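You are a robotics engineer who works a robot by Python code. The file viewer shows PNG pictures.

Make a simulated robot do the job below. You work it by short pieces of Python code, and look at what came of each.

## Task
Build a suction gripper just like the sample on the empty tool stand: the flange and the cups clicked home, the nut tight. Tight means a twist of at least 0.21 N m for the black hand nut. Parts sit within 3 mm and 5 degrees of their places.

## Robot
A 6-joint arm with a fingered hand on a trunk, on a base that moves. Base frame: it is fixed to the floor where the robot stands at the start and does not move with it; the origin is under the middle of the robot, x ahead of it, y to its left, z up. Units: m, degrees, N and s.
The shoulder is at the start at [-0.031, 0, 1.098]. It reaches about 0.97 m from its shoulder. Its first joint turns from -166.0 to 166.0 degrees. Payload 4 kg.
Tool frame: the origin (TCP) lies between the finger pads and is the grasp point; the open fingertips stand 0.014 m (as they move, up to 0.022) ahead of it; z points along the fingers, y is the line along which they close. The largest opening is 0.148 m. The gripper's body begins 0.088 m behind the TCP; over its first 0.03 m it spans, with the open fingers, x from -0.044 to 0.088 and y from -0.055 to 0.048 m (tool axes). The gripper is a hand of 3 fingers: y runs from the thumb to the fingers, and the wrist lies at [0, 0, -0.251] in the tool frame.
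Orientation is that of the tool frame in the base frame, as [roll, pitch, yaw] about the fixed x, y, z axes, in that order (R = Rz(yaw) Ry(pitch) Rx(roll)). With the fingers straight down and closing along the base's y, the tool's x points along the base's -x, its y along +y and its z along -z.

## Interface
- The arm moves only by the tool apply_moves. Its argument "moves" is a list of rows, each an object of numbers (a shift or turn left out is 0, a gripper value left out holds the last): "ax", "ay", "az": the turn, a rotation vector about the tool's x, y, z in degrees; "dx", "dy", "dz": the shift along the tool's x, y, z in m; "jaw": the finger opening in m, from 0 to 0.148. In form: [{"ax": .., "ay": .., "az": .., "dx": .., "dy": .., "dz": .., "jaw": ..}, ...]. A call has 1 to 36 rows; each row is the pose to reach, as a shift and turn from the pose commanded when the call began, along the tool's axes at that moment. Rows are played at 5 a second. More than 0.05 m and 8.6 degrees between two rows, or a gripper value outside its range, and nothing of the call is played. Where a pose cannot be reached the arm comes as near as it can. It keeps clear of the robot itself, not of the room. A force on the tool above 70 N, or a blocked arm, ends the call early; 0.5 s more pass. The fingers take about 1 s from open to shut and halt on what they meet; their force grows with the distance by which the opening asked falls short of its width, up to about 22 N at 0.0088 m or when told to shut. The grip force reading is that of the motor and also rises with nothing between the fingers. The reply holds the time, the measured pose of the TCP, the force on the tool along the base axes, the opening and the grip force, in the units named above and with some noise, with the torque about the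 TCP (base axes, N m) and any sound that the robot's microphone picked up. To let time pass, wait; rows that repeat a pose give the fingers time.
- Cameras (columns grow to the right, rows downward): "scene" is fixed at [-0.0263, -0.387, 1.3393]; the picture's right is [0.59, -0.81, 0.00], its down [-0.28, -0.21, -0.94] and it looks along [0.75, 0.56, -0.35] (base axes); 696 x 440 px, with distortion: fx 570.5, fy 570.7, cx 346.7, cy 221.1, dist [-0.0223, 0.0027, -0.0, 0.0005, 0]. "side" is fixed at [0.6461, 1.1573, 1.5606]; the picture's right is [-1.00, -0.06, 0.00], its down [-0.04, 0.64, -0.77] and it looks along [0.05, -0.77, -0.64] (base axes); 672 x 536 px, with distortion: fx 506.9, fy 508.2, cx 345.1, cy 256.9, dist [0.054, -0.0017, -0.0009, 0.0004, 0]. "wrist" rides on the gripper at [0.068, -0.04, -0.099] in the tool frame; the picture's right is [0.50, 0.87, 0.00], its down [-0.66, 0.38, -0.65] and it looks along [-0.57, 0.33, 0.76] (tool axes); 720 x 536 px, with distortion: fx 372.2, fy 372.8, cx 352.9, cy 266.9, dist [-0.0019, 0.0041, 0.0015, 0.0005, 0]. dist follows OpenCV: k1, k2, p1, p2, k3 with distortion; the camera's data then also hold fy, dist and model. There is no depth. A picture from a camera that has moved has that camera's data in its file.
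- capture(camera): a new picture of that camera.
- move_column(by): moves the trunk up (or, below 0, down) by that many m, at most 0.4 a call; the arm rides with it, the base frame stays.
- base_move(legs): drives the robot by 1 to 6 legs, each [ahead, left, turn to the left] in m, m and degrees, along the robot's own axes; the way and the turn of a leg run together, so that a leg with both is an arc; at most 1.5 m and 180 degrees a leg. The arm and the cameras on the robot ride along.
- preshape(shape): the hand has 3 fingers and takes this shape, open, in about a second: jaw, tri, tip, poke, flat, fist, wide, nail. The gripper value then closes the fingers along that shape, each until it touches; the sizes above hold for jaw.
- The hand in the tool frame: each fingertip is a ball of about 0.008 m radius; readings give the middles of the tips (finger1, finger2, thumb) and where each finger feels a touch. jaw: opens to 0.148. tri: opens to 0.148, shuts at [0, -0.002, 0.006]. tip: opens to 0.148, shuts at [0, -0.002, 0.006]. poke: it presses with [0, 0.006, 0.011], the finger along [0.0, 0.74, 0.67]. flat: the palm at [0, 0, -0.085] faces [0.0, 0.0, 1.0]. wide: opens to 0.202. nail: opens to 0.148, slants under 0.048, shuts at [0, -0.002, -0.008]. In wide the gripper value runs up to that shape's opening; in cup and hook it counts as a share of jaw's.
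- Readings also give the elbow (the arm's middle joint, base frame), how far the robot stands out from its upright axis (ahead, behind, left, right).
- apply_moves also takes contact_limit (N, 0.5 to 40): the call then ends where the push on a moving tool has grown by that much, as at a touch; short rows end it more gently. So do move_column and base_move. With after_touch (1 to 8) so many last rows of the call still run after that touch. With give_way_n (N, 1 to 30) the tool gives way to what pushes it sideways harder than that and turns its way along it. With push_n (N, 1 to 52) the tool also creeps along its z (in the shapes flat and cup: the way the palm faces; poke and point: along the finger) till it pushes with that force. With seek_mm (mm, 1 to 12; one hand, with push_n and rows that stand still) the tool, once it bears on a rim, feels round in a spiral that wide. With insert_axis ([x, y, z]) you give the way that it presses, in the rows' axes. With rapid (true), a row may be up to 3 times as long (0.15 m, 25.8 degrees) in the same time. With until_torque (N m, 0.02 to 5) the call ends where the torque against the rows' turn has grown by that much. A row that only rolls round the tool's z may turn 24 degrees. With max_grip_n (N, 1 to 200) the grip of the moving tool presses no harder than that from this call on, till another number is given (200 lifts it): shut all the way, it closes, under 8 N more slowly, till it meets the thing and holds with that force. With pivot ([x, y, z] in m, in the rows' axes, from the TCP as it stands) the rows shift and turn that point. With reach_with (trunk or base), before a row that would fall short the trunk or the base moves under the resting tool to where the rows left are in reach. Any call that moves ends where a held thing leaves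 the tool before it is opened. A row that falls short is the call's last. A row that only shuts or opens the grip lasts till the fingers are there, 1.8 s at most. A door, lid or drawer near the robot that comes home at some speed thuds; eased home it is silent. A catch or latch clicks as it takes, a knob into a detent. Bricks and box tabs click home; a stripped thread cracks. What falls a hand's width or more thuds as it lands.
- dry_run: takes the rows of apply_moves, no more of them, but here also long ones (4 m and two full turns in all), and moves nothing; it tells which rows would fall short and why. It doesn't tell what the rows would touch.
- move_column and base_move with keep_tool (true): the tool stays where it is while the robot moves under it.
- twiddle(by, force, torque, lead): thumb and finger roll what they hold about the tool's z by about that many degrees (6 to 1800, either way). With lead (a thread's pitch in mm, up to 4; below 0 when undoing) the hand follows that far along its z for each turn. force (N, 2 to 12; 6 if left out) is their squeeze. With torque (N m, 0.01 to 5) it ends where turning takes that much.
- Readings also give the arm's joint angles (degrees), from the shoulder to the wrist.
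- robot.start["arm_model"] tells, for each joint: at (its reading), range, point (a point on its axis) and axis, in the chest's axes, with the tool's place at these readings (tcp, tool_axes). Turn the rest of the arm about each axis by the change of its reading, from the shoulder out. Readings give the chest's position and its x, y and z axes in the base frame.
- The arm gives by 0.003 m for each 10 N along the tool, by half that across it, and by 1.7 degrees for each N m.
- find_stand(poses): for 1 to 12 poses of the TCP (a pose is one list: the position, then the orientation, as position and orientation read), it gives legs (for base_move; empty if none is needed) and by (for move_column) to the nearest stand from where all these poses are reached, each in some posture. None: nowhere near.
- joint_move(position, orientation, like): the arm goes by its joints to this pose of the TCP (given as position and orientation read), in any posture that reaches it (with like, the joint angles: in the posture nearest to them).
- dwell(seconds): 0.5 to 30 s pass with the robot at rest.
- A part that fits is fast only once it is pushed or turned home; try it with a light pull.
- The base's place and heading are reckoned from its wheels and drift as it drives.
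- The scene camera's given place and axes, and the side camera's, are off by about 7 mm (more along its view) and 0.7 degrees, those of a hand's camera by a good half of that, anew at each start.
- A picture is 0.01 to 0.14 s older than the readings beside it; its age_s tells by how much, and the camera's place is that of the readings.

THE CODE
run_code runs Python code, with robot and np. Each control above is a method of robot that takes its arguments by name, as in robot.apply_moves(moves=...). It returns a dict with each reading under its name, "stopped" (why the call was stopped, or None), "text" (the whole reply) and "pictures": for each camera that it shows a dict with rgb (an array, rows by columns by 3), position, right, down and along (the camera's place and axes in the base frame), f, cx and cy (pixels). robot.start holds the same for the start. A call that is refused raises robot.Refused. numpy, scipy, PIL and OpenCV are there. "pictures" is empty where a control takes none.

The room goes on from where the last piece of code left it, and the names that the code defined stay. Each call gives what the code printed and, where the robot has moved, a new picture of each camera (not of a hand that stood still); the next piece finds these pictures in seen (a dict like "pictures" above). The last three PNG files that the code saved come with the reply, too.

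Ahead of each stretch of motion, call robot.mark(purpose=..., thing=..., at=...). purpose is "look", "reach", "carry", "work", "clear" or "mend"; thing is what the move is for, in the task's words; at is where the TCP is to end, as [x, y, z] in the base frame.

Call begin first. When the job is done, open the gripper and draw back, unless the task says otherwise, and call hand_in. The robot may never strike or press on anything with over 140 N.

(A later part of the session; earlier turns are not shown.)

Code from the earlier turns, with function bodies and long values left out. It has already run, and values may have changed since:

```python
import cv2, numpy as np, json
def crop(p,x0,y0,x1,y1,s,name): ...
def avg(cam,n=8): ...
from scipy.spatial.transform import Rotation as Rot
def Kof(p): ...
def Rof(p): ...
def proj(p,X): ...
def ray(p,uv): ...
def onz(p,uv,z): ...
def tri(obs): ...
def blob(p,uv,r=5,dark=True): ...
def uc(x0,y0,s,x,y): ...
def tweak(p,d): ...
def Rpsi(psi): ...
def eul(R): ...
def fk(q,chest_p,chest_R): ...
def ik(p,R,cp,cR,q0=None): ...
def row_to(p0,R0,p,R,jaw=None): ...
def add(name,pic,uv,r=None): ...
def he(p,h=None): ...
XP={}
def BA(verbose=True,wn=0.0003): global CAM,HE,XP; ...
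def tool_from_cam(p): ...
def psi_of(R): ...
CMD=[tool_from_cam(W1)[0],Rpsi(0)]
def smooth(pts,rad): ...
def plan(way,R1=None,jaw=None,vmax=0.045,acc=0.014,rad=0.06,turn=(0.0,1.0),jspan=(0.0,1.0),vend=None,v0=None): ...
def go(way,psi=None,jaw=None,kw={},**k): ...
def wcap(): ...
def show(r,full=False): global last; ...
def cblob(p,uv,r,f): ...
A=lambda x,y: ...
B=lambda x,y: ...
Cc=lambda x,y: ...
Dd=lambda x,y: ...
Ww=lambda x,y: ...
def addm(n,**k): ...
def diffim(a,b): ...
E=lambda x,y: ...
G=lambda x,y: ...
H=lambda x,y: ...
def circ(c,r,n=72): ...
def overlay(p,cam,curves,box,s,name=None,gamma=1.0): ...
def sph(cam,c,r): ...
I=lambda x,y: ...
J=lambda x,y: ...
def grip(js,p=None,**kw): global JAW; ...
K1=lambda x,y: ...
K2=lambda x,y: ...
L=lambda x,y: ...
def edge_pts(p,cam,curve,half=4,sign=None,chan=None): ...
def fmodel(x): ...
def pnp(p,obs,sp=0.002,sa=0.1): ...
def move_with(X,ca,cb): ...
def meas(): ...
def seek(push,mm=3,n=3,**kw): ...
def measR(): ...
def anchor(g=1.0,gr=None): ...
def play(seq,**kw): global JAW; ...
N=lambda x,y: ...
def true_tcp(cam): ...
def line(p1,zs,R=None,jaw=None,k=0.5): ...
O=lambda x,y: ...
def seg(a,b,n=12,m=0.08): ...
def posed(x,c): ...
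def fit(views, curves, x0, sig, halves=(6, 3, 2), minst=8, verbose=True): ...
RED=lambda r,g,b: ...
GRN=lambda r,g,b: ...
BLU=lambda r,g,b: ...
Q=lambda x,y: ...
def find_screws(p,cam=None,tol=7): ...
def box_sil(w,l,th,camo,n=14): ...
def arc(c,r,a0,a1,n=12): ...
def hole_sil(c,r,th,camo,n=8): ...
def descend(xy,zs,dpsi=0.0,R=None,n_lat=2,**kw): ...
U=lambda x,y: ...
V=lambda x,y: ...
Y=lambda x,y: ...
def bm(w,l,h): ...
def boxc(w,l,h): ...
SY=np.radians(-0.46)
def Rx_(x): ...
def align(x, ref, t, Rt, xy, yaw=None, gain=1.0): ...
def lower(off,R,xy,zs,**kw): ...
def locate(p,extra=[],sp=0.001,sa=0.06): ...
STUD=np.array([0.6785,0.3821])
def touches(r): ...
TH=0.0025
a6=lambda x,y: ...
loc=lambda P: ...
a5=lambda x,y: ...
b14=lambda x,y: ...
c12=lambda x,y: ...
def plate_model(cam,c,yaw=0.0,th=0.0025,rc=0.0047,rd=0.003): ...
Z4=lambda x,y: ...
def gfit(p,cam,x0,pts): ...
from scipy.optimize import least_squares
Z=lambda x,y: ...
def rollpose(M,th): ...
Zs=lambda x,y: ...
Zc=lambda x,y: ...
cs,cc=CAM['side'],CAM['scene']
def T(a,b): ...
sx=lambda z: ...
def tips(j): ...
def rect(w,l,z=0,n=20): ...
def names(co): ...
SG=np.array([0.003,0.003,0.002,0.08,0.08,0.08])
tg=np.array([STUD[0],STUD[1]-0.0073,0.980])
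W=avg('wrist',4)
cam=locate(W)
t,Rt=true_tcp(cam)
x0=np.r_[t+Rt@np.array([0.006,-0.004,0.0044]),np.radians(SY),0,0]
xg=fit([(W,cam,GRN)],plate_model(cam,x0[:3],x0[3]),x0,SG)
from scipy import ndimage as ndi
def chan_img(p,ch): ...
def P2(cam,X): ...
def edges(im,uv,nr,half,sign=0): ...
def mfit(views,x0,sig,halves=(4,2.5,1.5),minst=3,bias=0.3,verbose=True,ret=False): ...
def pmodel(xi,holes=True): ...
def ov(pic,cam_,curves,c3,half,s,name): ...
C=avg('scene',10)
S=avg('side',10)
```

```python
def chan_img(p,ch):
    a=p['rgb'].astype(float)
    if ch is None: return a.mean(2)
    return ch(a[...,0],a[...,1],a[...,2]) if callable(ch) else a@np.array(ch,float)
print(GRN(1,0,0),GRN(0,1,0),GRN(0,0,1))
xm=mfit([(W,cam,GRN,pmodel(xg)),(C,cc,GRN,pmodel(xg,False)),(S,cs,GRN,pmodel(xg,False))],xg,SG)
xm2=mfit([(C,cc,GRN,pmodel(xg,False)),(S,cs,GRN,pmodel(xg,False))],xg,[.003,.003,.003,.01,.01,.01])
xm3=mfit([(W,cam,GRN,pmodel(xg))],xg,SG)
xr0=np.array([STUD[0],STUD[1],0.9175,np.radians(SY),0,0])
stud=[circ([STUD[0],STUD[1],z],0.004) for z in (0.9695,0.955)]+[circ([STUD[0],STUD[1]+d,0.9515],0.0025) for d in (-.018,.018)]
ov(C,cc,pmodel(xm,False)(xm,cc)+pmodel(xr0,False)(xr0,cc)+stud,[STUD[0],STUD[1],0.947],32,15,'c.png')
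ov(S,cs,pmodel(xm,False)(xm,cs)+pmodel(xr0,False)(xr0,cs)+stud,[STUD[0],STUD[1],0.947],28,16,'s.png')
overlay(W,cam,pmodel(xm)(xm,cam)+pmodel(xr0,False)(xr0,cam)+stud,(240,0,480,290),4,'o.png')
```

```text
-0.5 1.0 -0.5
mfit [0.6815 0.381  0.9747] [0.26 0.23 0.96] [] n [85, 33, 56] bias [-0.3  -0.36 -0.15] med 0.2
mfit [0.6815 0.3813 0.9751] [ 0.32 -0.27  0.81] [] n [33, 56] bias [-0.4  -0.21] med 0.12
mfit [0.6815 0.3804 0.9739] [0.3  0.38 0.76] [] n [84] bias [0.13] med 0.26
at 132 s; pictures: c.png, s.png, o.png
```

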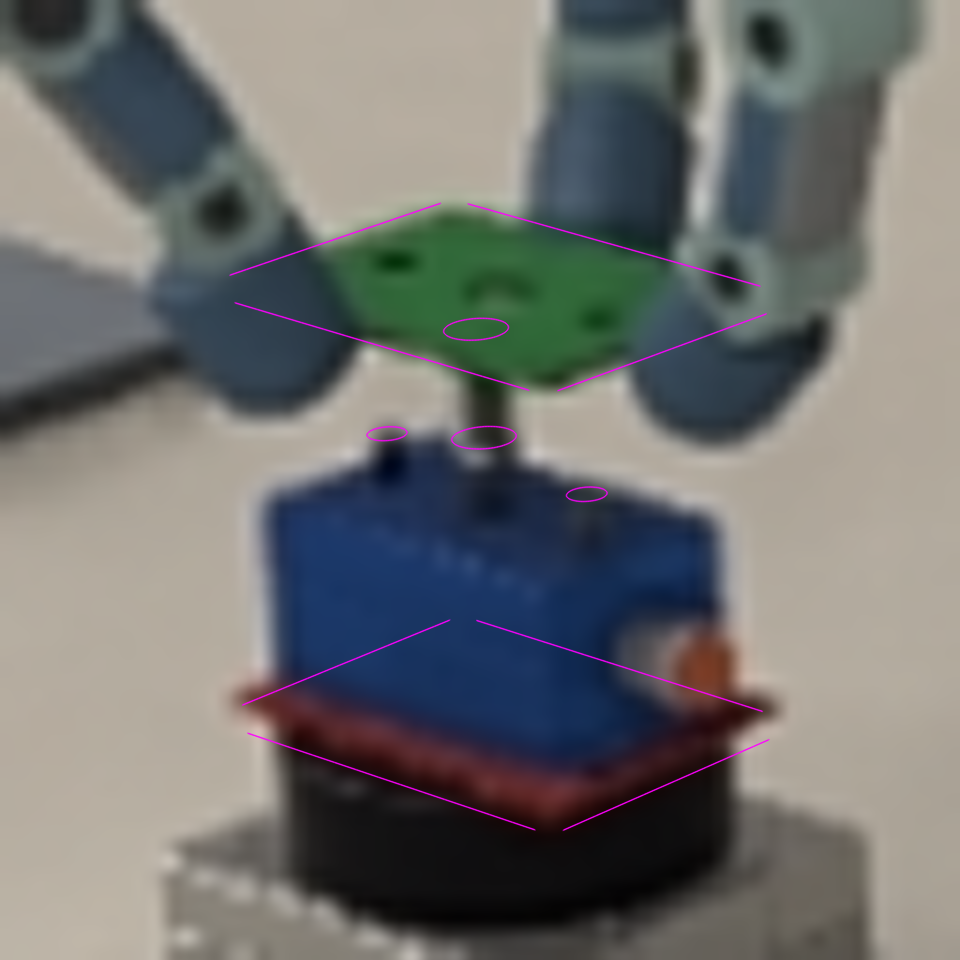

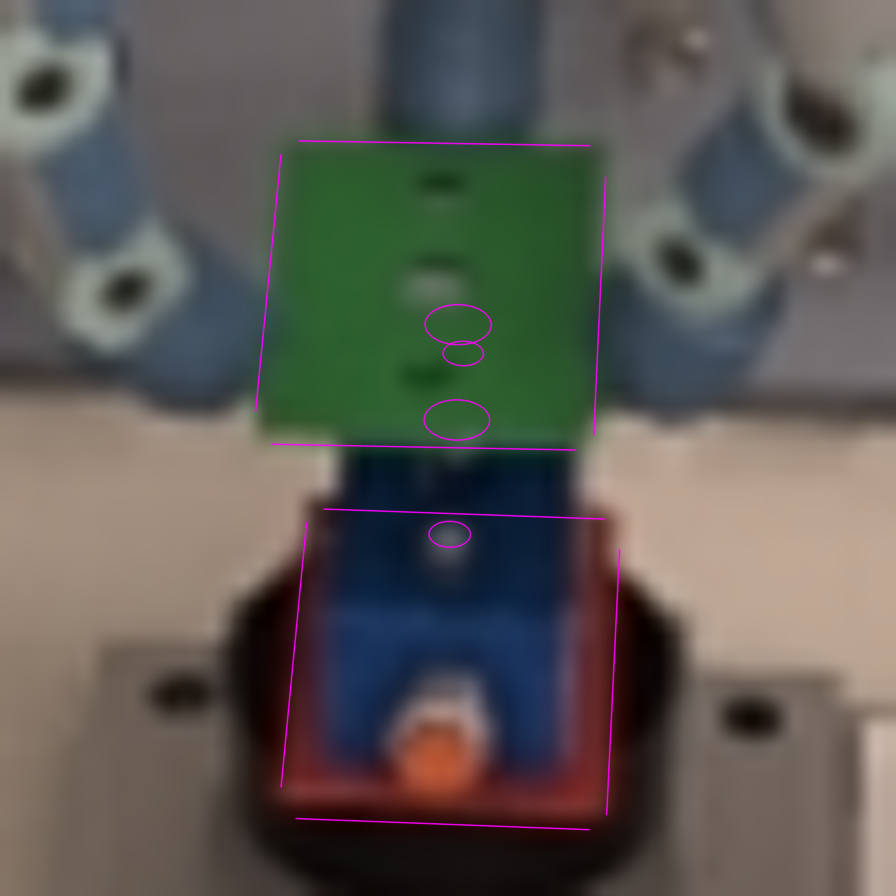

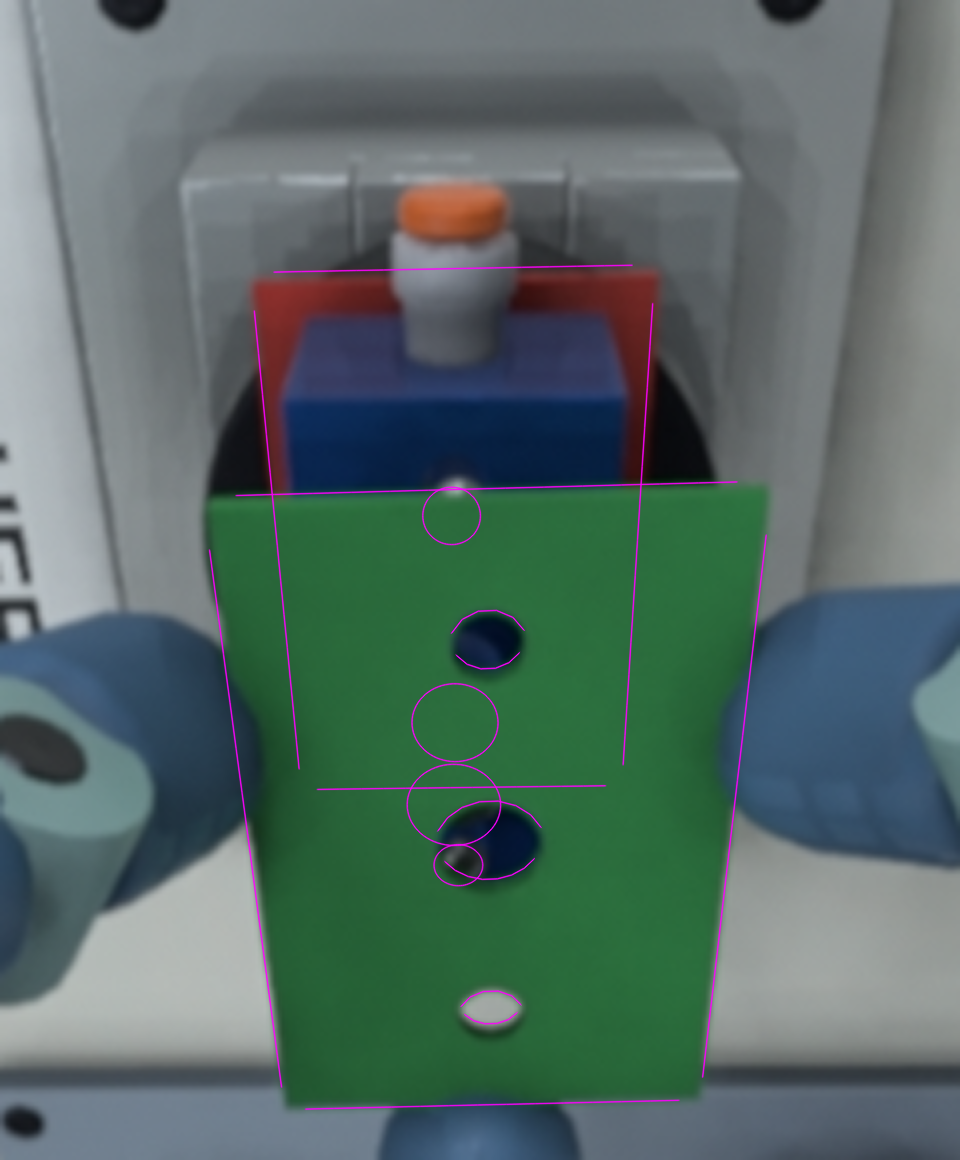

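```python
CMD[0]=t.copy(); CMD[1]=Rt.copy()
xm[1]=0.3811; xm[2]=0.9749
off,Rg,pr=align(xm,[0,0,-TH],t,Rt,STUD+np.array([0.0002,-0.0001]),yaw=SY) if False else (None,None,None)
def goal(x,ref,t,Rt,tgt,yaw=None,level=1.0):
    """TCP pose that brings the object's point ref (object frame) to tgt, level and at yaw (deg)"""
    Ro=Rx_(x); y=x[3] if yaw is None else np.radians(yaw)
    Rg=Rot.from_euler('z',y).as_matrix()
    Rl=Rot.from_euler('z',x[3]).as_matrix()
    dl=Rot.from_rotvec(Rot.from_matrix(Rl@Ro.T).as_rotvec()*level).as_matrix()
    dR=Rg@Rl.T@dl
    pr=posed(x,np.array([ref],float))[0]
    return np.array(tgt,float)+dR@(t-pr), dR@Rt
pg,Rg=goal(xm,[0,0,-TH],t,Rt,[STUD[0]+0.0002,STUD[1]-0.0001,0.9709],yaw=SY)
print(pg-t,psi_of(Rg))
robot.mark(purpose='carry',thing='green plate',at=list(pg))
r=play([(t+(pg-t)*np.array([.6,.6,.3]),Rg,None),(pg,Rg,None)])
def look3(x,model,ch=GRN,sig=SG,n=6):
    global W,C,S,cam,t,Rt
    W=avg('wrist',4); C=avg('scene',n); S=avg('side',n); cam=locate(W); t,Rt=true_tcp(cam); print('tcp',t,psi_of(Rt))
    return mfit([(W,cam,ch,model(x,True)),(C,cc,ch,model(x,False)),(S,cs,ch,model(x,False))],x,sig)
xm=look3(np.array([STUD[0],STUD[1],0.9734,np.radians(SY),0,0]),pmodel)
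xm2=mfit([(C,cc,GRN,pmodel(xm,False)),(S,cs,GRN,pmodel(xm,False))],xm,[.003,.003,.003,.01,.01,.01])
print((xm[:2]-STUD)*1000,(xm2[:2]-STUD)*1000)
overlay(W,cam,pmodel(xm)(xm,cam)+stud[:1],(320,170,400,250),12,'o.png')
```

```text
[-0.0029  0.0009 -0.0015] -121.2305985500688
clock=132.4 position=[0.6766, 0.3762, 0.9795] orientation=[179.1, -0.2, 58.9] force=[-0.3, 0.9, 0.6] moment=[-0.02, -0.04, 0.0] gripper_width=0.0418 finger_force=3.7 fingertips=[[0.0269, 0.0152, 0.0062], [-0.0247, 0.0148, 0.0061], [0.0, -0.0289, 0.0054]] 
   > touch: [[0.0236, 0.0101, 0.0061], [-0.0189, 0.011, 0.0058], [0.0023, -0.0237, 0.0058]]
   cam-tcp [0.6771 0.3763 0.9777] psi -121.14 zaxis [ 0.0154 -0.0018 -0.9999] cmd [0.6785 0.3754 0.9784] -121.23
['tR_nl', 'tR_fl']
pnp mm [ 0.289  -0.8529  0.9904] deg [-0.0184 -0.0175 -0.0094] res [ 0.  -0.1  0.   0.3]
tcp [0.6774 0.3754 0.9788] -121.14500171409335
mfit [0.6776 0.382  0.9737] [ 0.07  0.12 -0.02] [] n [88, 32, 56] bias [-0.48 -0.28 -0.1 ] med 0.21
mfit [0.6784 0.3824 0.9739] [ 0.03 -0.43 -0.01] [] n [33, 56] bias [-0.3  -0.23] med 0.12
[-0.8581 -0.0562] [-0.1431  0.3432]
at 132 s; pictures: scene, wrist, side, o.png
```

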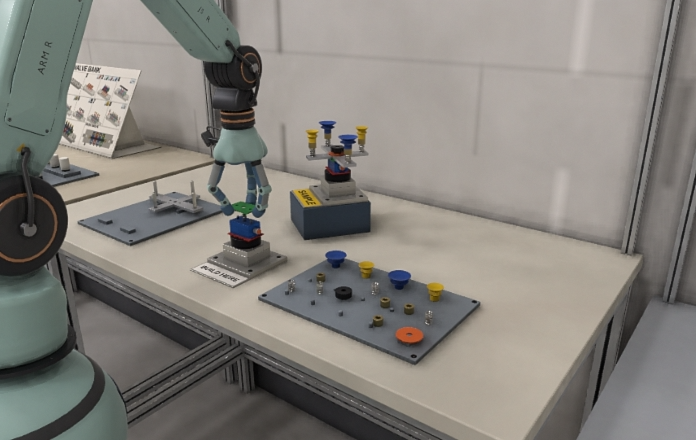

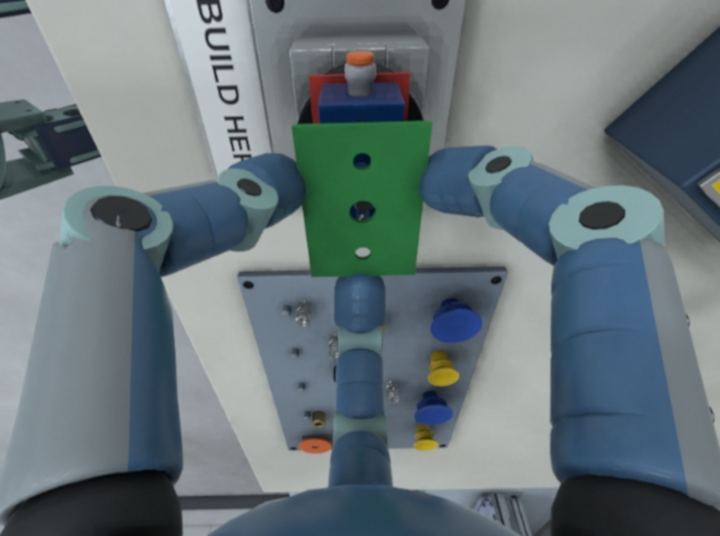

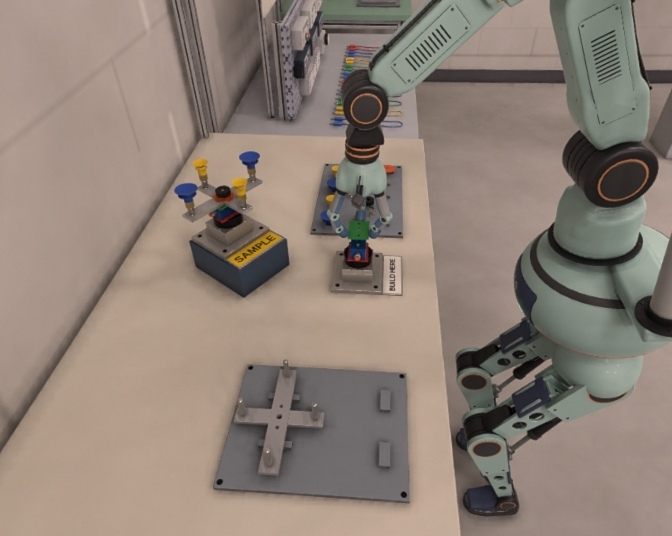

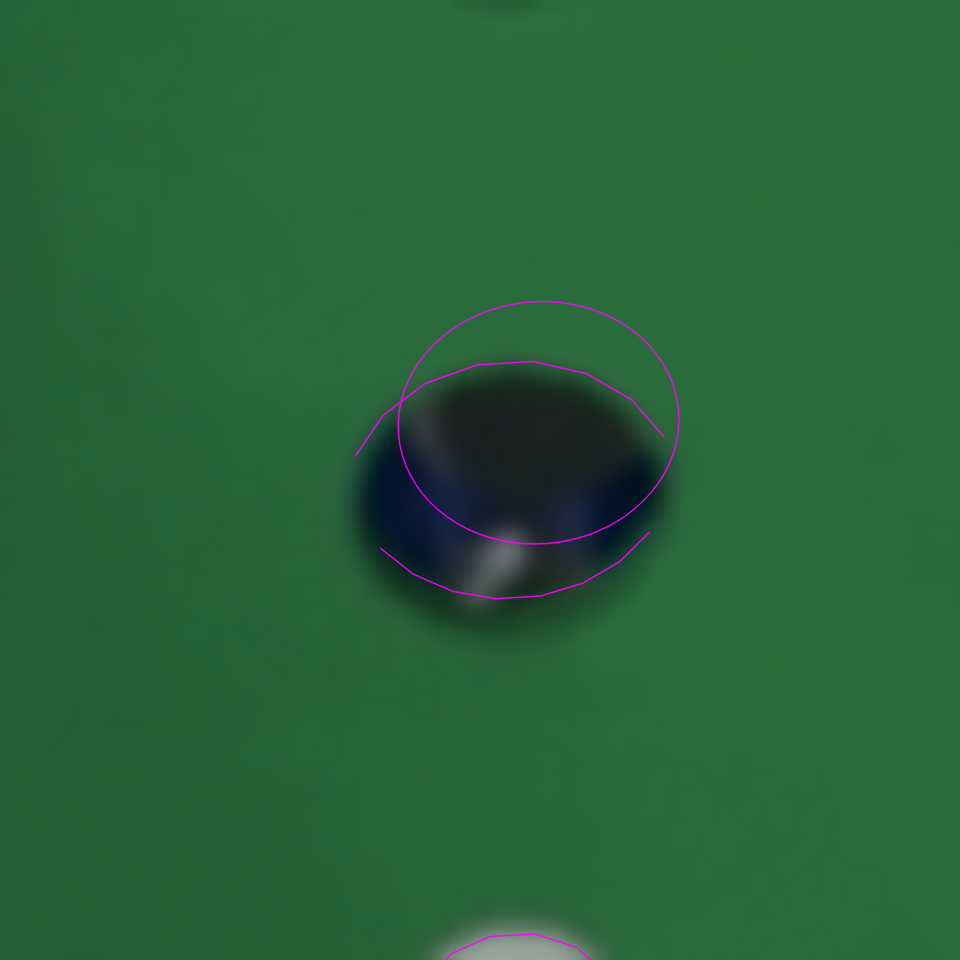

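```python
xm=look3(xm,pmodel)
xm2=mfit([(C,cc,GRN,pmodel(xm,False)),(S,cs,GRN,pmodel(xm,False))],xm,[.003,.003,.003,.01,.01,.01])
print((xm[:2]-STUD)*1000,(xm2[:2]-STUD)*1000)
overlay(W,cam,pmodel(xm)(xm,cam)+stud[:1],(320,170,400,250),12,'o.png',gamma=0.6)
overlay(W,cam,pmodel(xr0,False)(xr0,cam)+[circ(XP[k],0.004) for k in ['st_nl','st_fl']],(240,0,480,140),5,'o2.png')
```

```text
['tR_nl', 'tR_fl']
pnp mm [ 0.2862 -0.8469  0.9936] deg [-0.0184 -0.0177 -0.0097] res [ 0.  -0.1  0.   0.3]
tcp [0.6774 0.3754 0.9788] -121.14529888567937
mfit [0.6776 0.3821 0.9737] [ 0.02  0.16 -0.02] [] n [87, 32, 56] bias [-0.44 -0.27 -0.1 ] med 0.21
mfit [0.6784 0.3824 0.9739] [ 0.06 -0.39  0.01] [] n [33, 56] bias [-0.28 -0.23] med 0.12
[-0.8805 -0.0356] [-0.1345  0.2756]
at 132 s; pictures: o.png, o2.png
```

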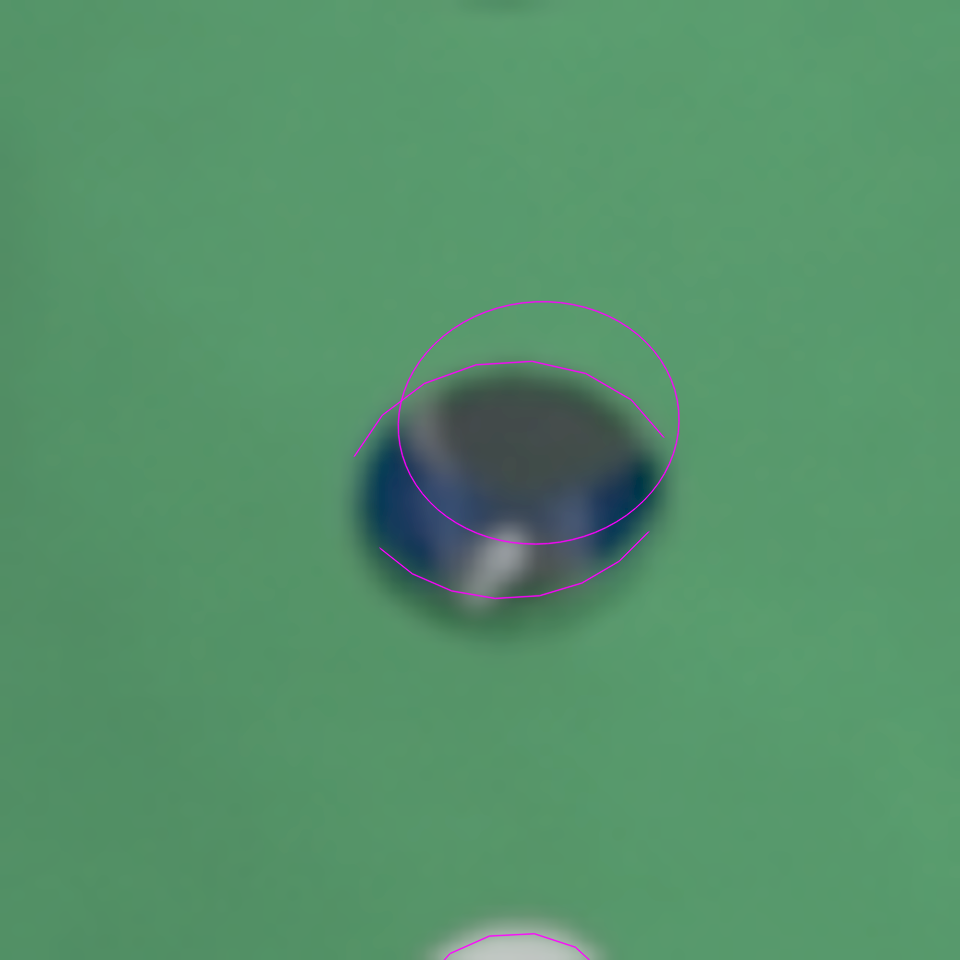

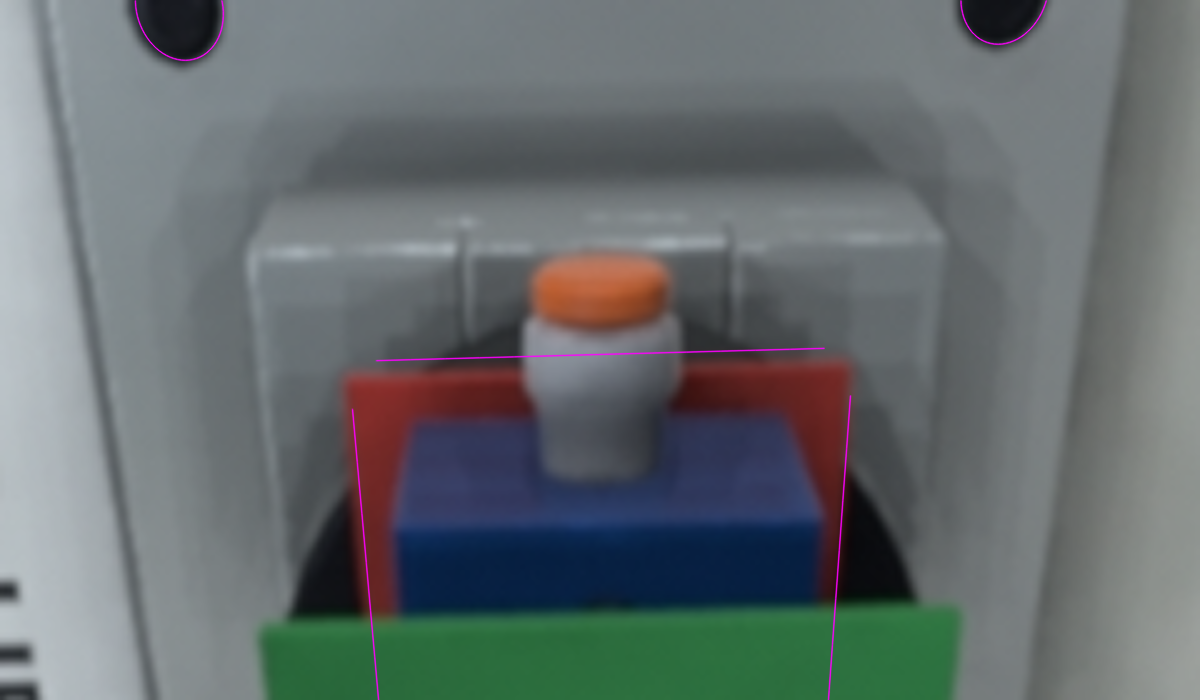

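```python
CMD[0]=t.copy(); CMD[1]=Rt.copy()
p0=t.copy(); Rg=Rot.from_euler('z',-0.4,degrees=True).as_matrix()@Rt
robot.mark(purpose='carry',thing='green plate',at=list(p0+[0.0004,0,-0.005]))
r=play([(p0+[0.0004,0,-0.001],Rg,None),(p0+[0.0004,0,-0.003],Rg,None),(p0+[0.0004,0,-0.005],Rg,None)])
xm=look3(xm+[0.0004,0,-0.005,0,0,0],pmodel)
print((xm[:2]-STUD)*1000, Rt.T@(xm[:3]-t))
overlay(W,cam,pmodel(xm)(xm,cam)+stud[:1],(320,170,400,250),12,'o.png',gamma=0.6)
```

```text
clock=133.3 position=[0.6789, 0.3749, 0.9741] orientation=[179.2, -0.2, 58.4] force=[0.1, 0.2, -0.3] moment=[0.02, 0.03, -0.01] gripper_width=0.0418 finger_force=3.5 fingertips=[[0.0269, 0.0152, 0.0062], [-0.0247, 0.0142, 0.0057], [0.0, -0.0289, 0.0054]] 
   > touch: [[0.0246, 0.0096, 0.0058], [-0.0199, 0.0112, 0.0069], [0.0028, -0.0232, 0.006]]
   cam-tcp [0.6788 0.3763 0.9748] psi -121.7 zaxis [ 0.0144 -0.0015 -0.9999] cmd [0.6778 0.3754 0.9738] -121.55
['tR_nl', 'tR_fl']
pnp mm [ 0.0133 -1.1555 -0.2787] deg [-0.0065  0.0011  0.    ] res [ 0.1  0.  -0.1  0. ]
tcp [0.6788 0.3752 0.9745] -121.70324832479851
mfit [0.679  0.3817 0.9692] [-1.23 -0.64  0.15] [] n [88, 34, 56] bias [-0.62 -0.27 -0.24] med 0.18
[ 0.509  -0.3706] [ 0.0057 -0.0033  0.0053]
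at 133 s; pictures: scene, wrist, side, o.png
```

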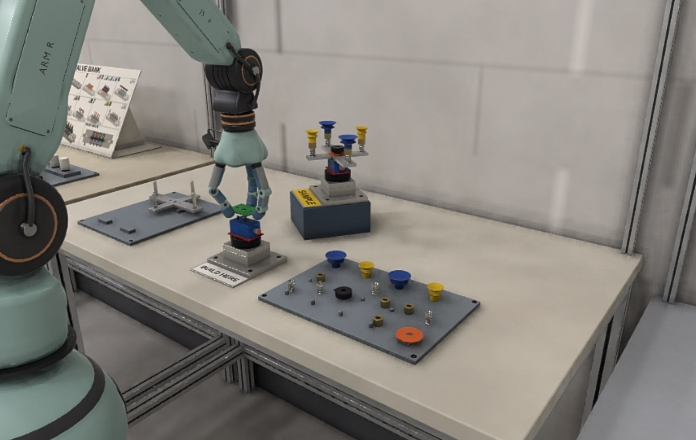

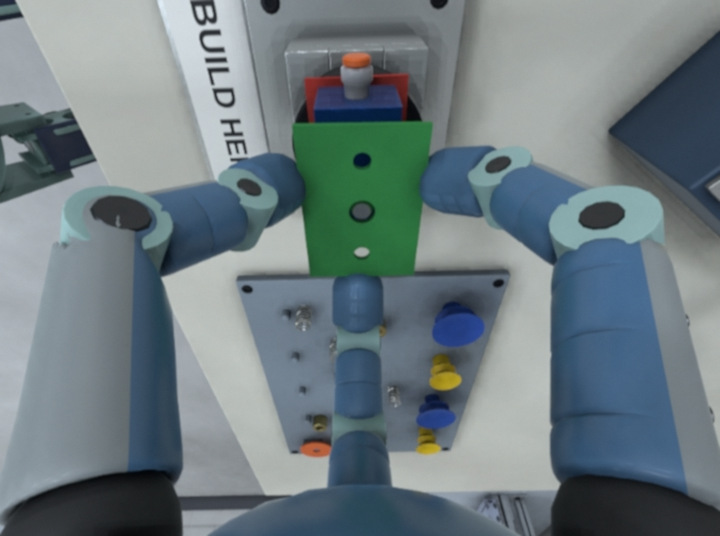

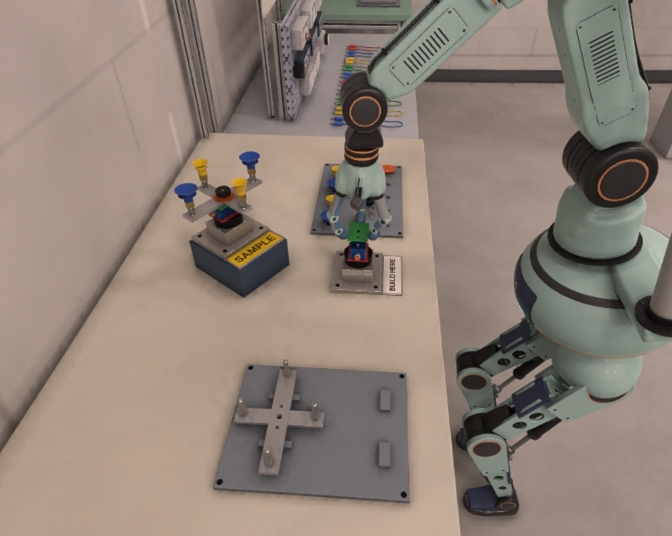

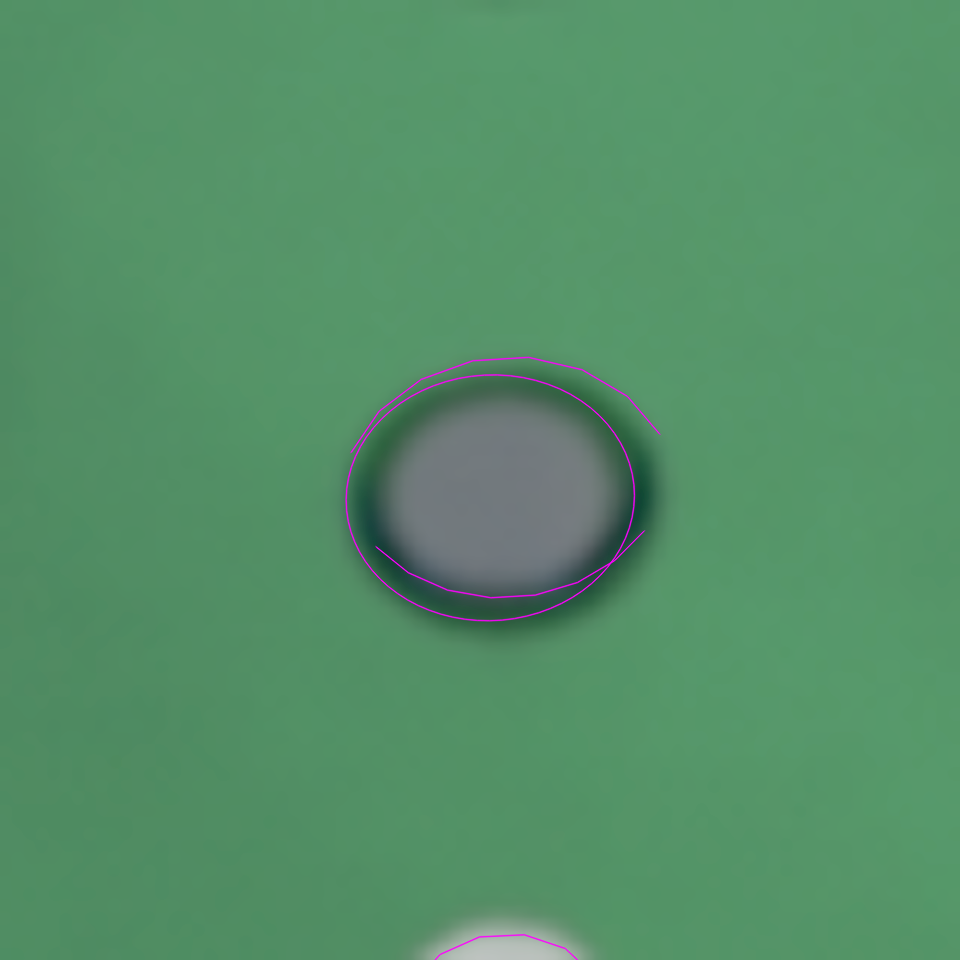

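```python
CMD[0]=t.copy(); CMD[1]=Rt.copy()
p0=t.copy(); Rg=Rot.from_euler('z',0.65,degrees=True).as_matrix()@Rt
robot.mark(purpose='carry',thing='green plate',at=list(p0+[0,0,-0.0128]))
r=play([(p0+[-0.0001,0.0002,-z],Rg,None) for z in (0.003,0.007,0.0105,0.0128)])
xm=look3(xm+[0,0,-0.0128,0.011,0,0],pmodel)
print((xm[:2]-STUD)*1000, Rt.T@(xm[:3]-t))
overlay(W,cam,pmodel(xm)(xm,cam)+stud,(300,130,430,290),6,'o.png',gamma=0.6)
```

```text
clock=134.4 position=[0.6783, 0.3752, 0.9616] orientation=[179.1, -0.2, 59.2] force=[0.1, -0.4, 0.0] moment=[0.0, 0.05, -0.01] gripper_width=0.0418 finger_force=3.8 fingertips=[[0.0269, 0.0152, 0.0062], [-0.0252, 0.0151, 0.0065], [0.0, -0.0289, 0.0054]] 
   > touch: [[0.0237, 0.0098, 0.0066], [-0.0193, 0.0125, 0.006], [0.0025, -0.0243, 0.0057]]
   cam-tcp [0.6792 0.376  0.9614] psi -120.82 zaxis [ 0.0139 -0.0029 -0.9999] cmd [0.6787 0.3754 0.9617] -121.05
['tR_nl', 'tR_fl']
pnp mm [-0.357  -0.9366 -0.051 ] deg [-0.0078 -0.0036 -0.0142] res [ 0.1 -0.1 -0.1  0.2]
tcp [0.6788 0.375  0.9614] -120.83597610782718
mfit [0.679  0.3816 0.9561] [ 0.32  0.03 -0.02] [] n [83, 32, 56] bias [-0.46 -0.08 -0.12] med 0.2
[ 0.5091 -0.5078] [ 0.0057 -0.0032  0.0053]
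at 134 s; pictures: scene, wrist, side, o.png
```

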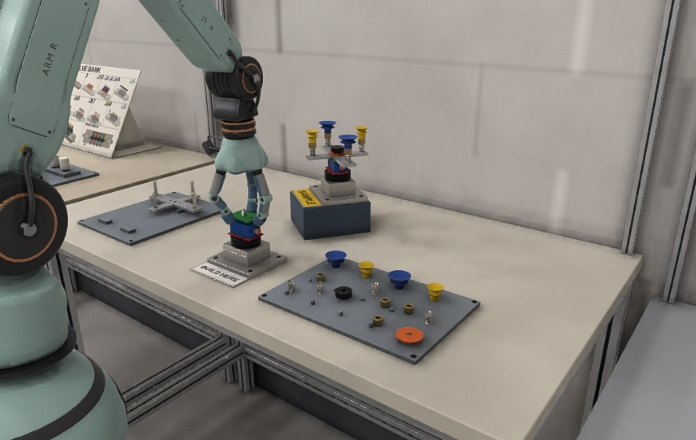

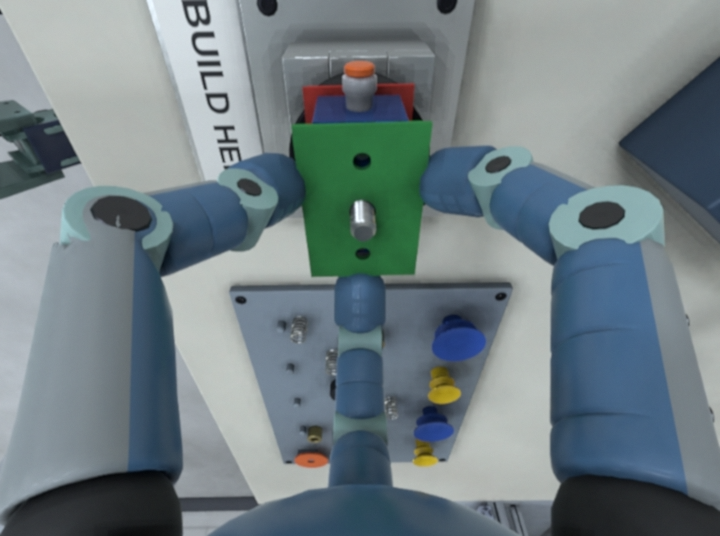

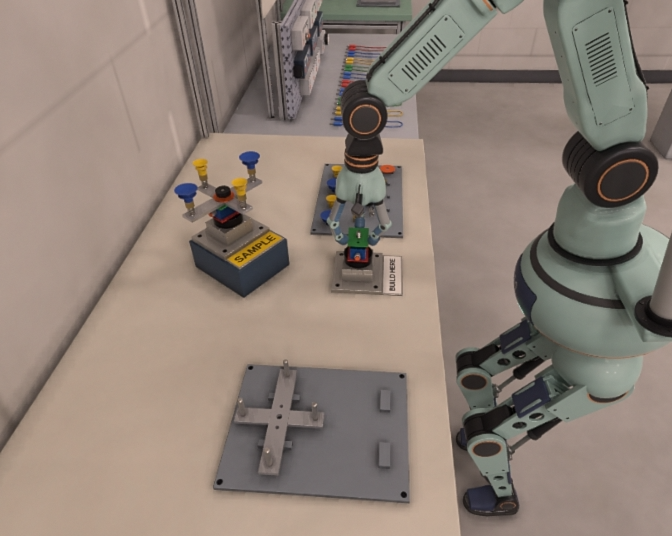

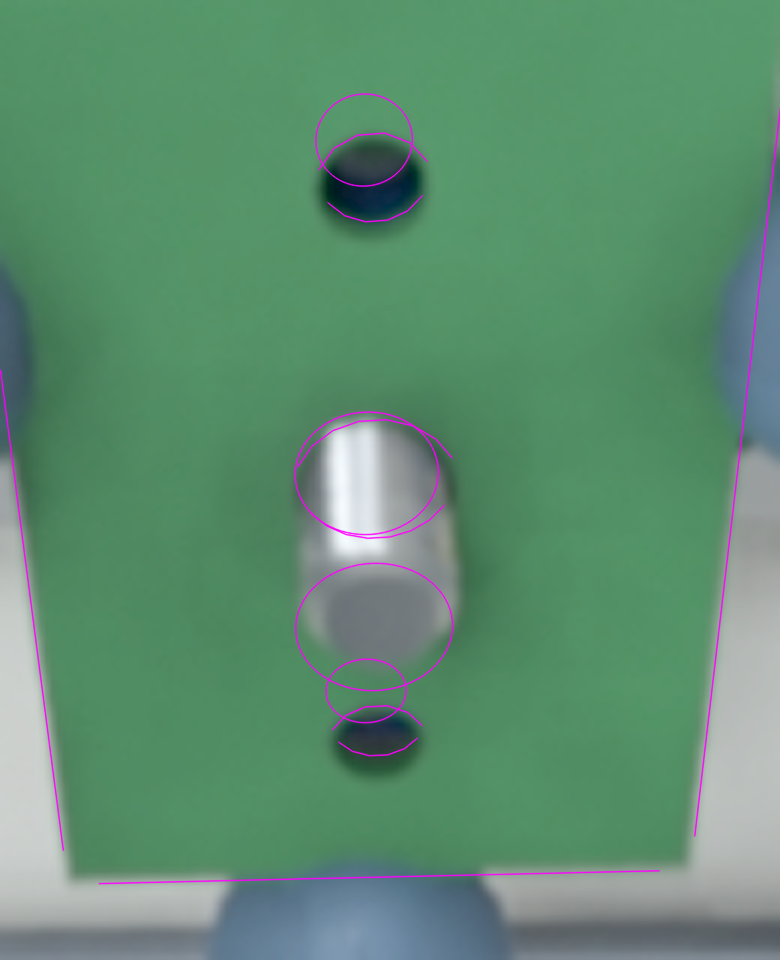

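```python
CMD[0]=t.copy(); CMD[1]=Rt.copy()
p0=t.copy(); Rg=Rt.copy()
robot.mark(purpose='carry',thing='green plate',at=list(p0+[0,0,-0.008]))
r=play([(p0+[-0.0001,0.0002,-z],Rg,None) for z in (0.002,0.004,0.0062,0.008)])
xm=look3(xm+[0,0,-0.008,0,0,0],pmodel)
print((xm[:2]-STUD)*1000, Rt.T@(xm[:3]-t))
overlay(W,cam,[],(300,130,430,290),6,'o.png',gamma=0.6)
```

```text
clock=135.6 position=[0.6782, 0.375, 0.955] orientation=[179.1, -0.3, 59.2] force=[1.8, 0.7, 1.5] moment=[0.01, -0.03, -0.02] gripper_width=0.0413 finger_force=3.9 fingertips=[[0.0267, 0.0161, 0.0061], [-0.025, 0.0152, 0.0057], [0.0, -0.0279, 0.0063]] 
   > touch: [[0.0236, 0.0109, 0.0063], [-0.0202, 0.0113, 0.0086], [0.0026, -0.023, 0.0023]]
   cam-tcp [0.6772 0.3768 0.9525] psi -120.96 zaxis [ 0.0157 -0.0036 -0.9999] cmd [0.6787 0.3752 0.9534] -120.84
['tR_nl', 'tR_fl']
pnp mm [ 0.8149 -1.4121  0.7926] deg [-0.0181  0.0011  0.018 ] res [ 0.1  0.2  0.  -0.1]
tcp [0.6781 0.3754 0.9533] -120.94619265338564
mfit [0.6787 0.3822 0.9503] [0.02 3.92 4.5 ] [] n [65, 32, 53] bias [-0.13 -0.21 -0.06] med 0.22
[0.176  0.1153] [ 0.0062 -0.003   0.003 ]
at 136 s; pictures: scene, wrist, side, o.png
```

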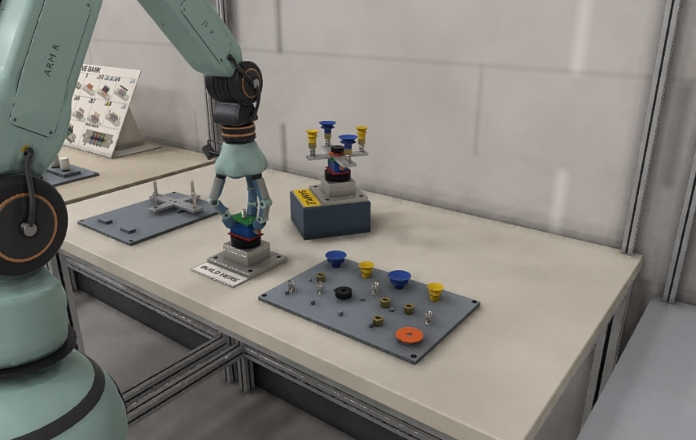

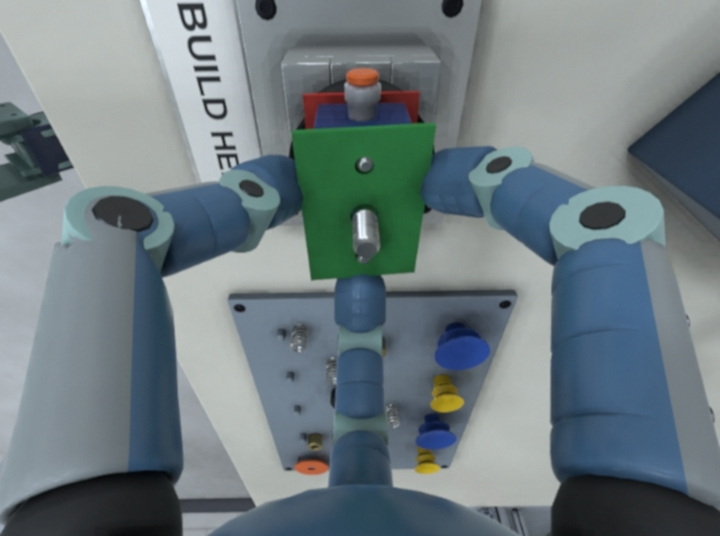

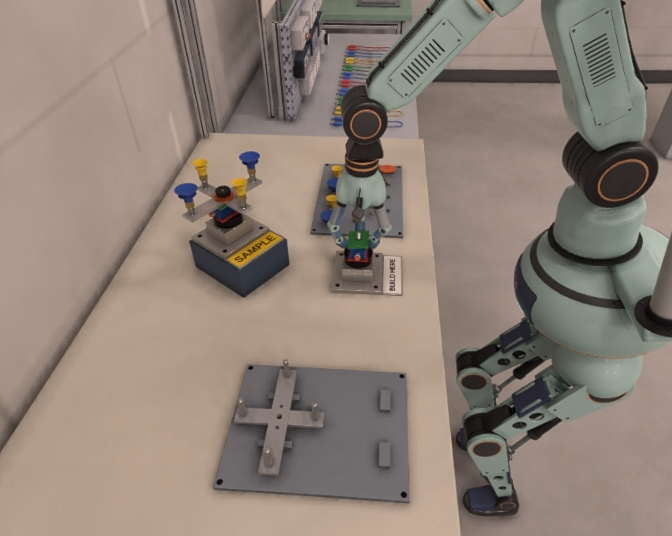

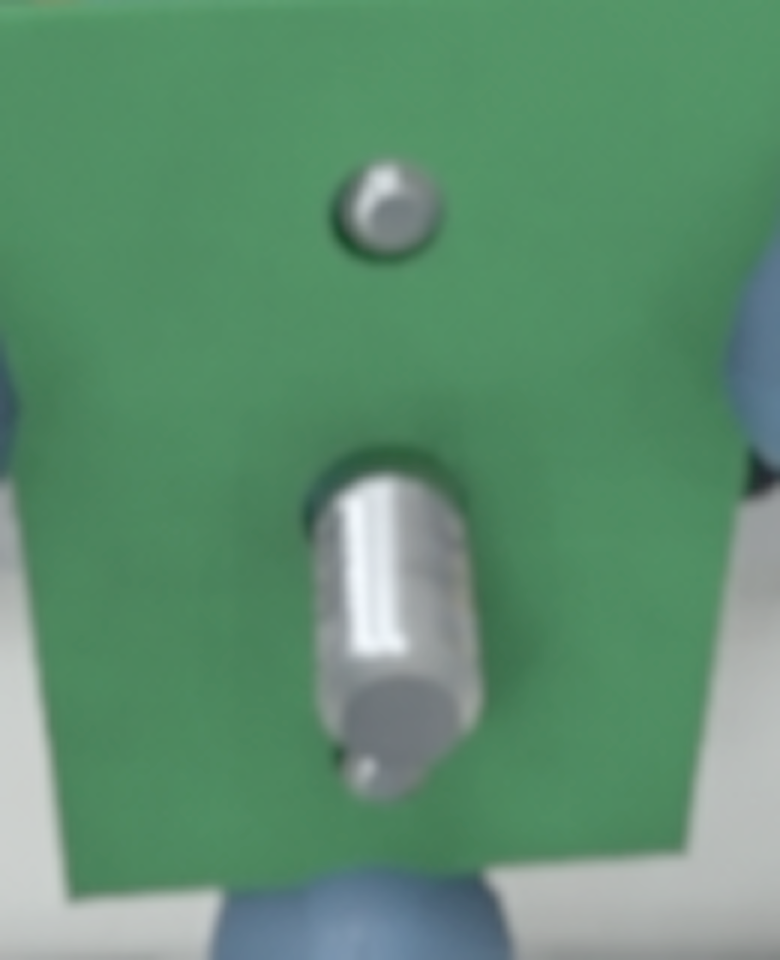

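```python
CMD[0]=t.copy()
robot.mark(purpose='clear',thing='green plate',at=list(t))
r=grip([0.066],max_grip_n=200)
xm=look3(np.array([STUD[0],STUD[1],0.948,np.radians(SY),0,0]),pmodel)
print((xm[:2]-STUD)*1000)
overlay(W,cam,[],(260,100,460,310),5,'o.png',gamma=0.6)
crop(C,210,185,290,260,12,'c.png')
```

```text
clock=136.8 position=[0.6769, 0.3758, 0.9539] orientation=[179.2, -0.2, 59.2] force=[-0.9, 1.2, -0.2] moment=[-0.01, 0.03, 0.0] gripper_width=0.0658 finger_force=0.0 fingertips=[[0.0355, 0.0207, 0.0061], [-0.0355, 0.0211, 0.0065], [0.0002, -0.0412, 0.0057]] 
   > mean force: [0.81, 0.1, 0.74]
   cam-tcp [0.6773 0.3758 0.9521] psi -120.83 zaxis [ 0.0134 -0.003  -0.9999] cmd [0.6781 0.3754 0.9533] -120.84
['st_nr', 'tR_nl', 'tR_fl']
pnp mm [ 0.1026 -0.8099  0.6407] deg [-0.0144 -0.0089 -0.0111] res [ 0.1  0.  -0.1 -0.1 -0.   0.2]
tcp [0.6774 0.3749 0.9528] -120.84341704257719
mfit [0.6786 0.3824 0.9477] [-0.15  0.73 -0.34] [] n [69, 49, 53] bias [-0.05 -0.37 -0.07] med 0.16
[0.0688 0.2845]
at 137 s; pictures: scene, wrist, side, o.png, c.png
```

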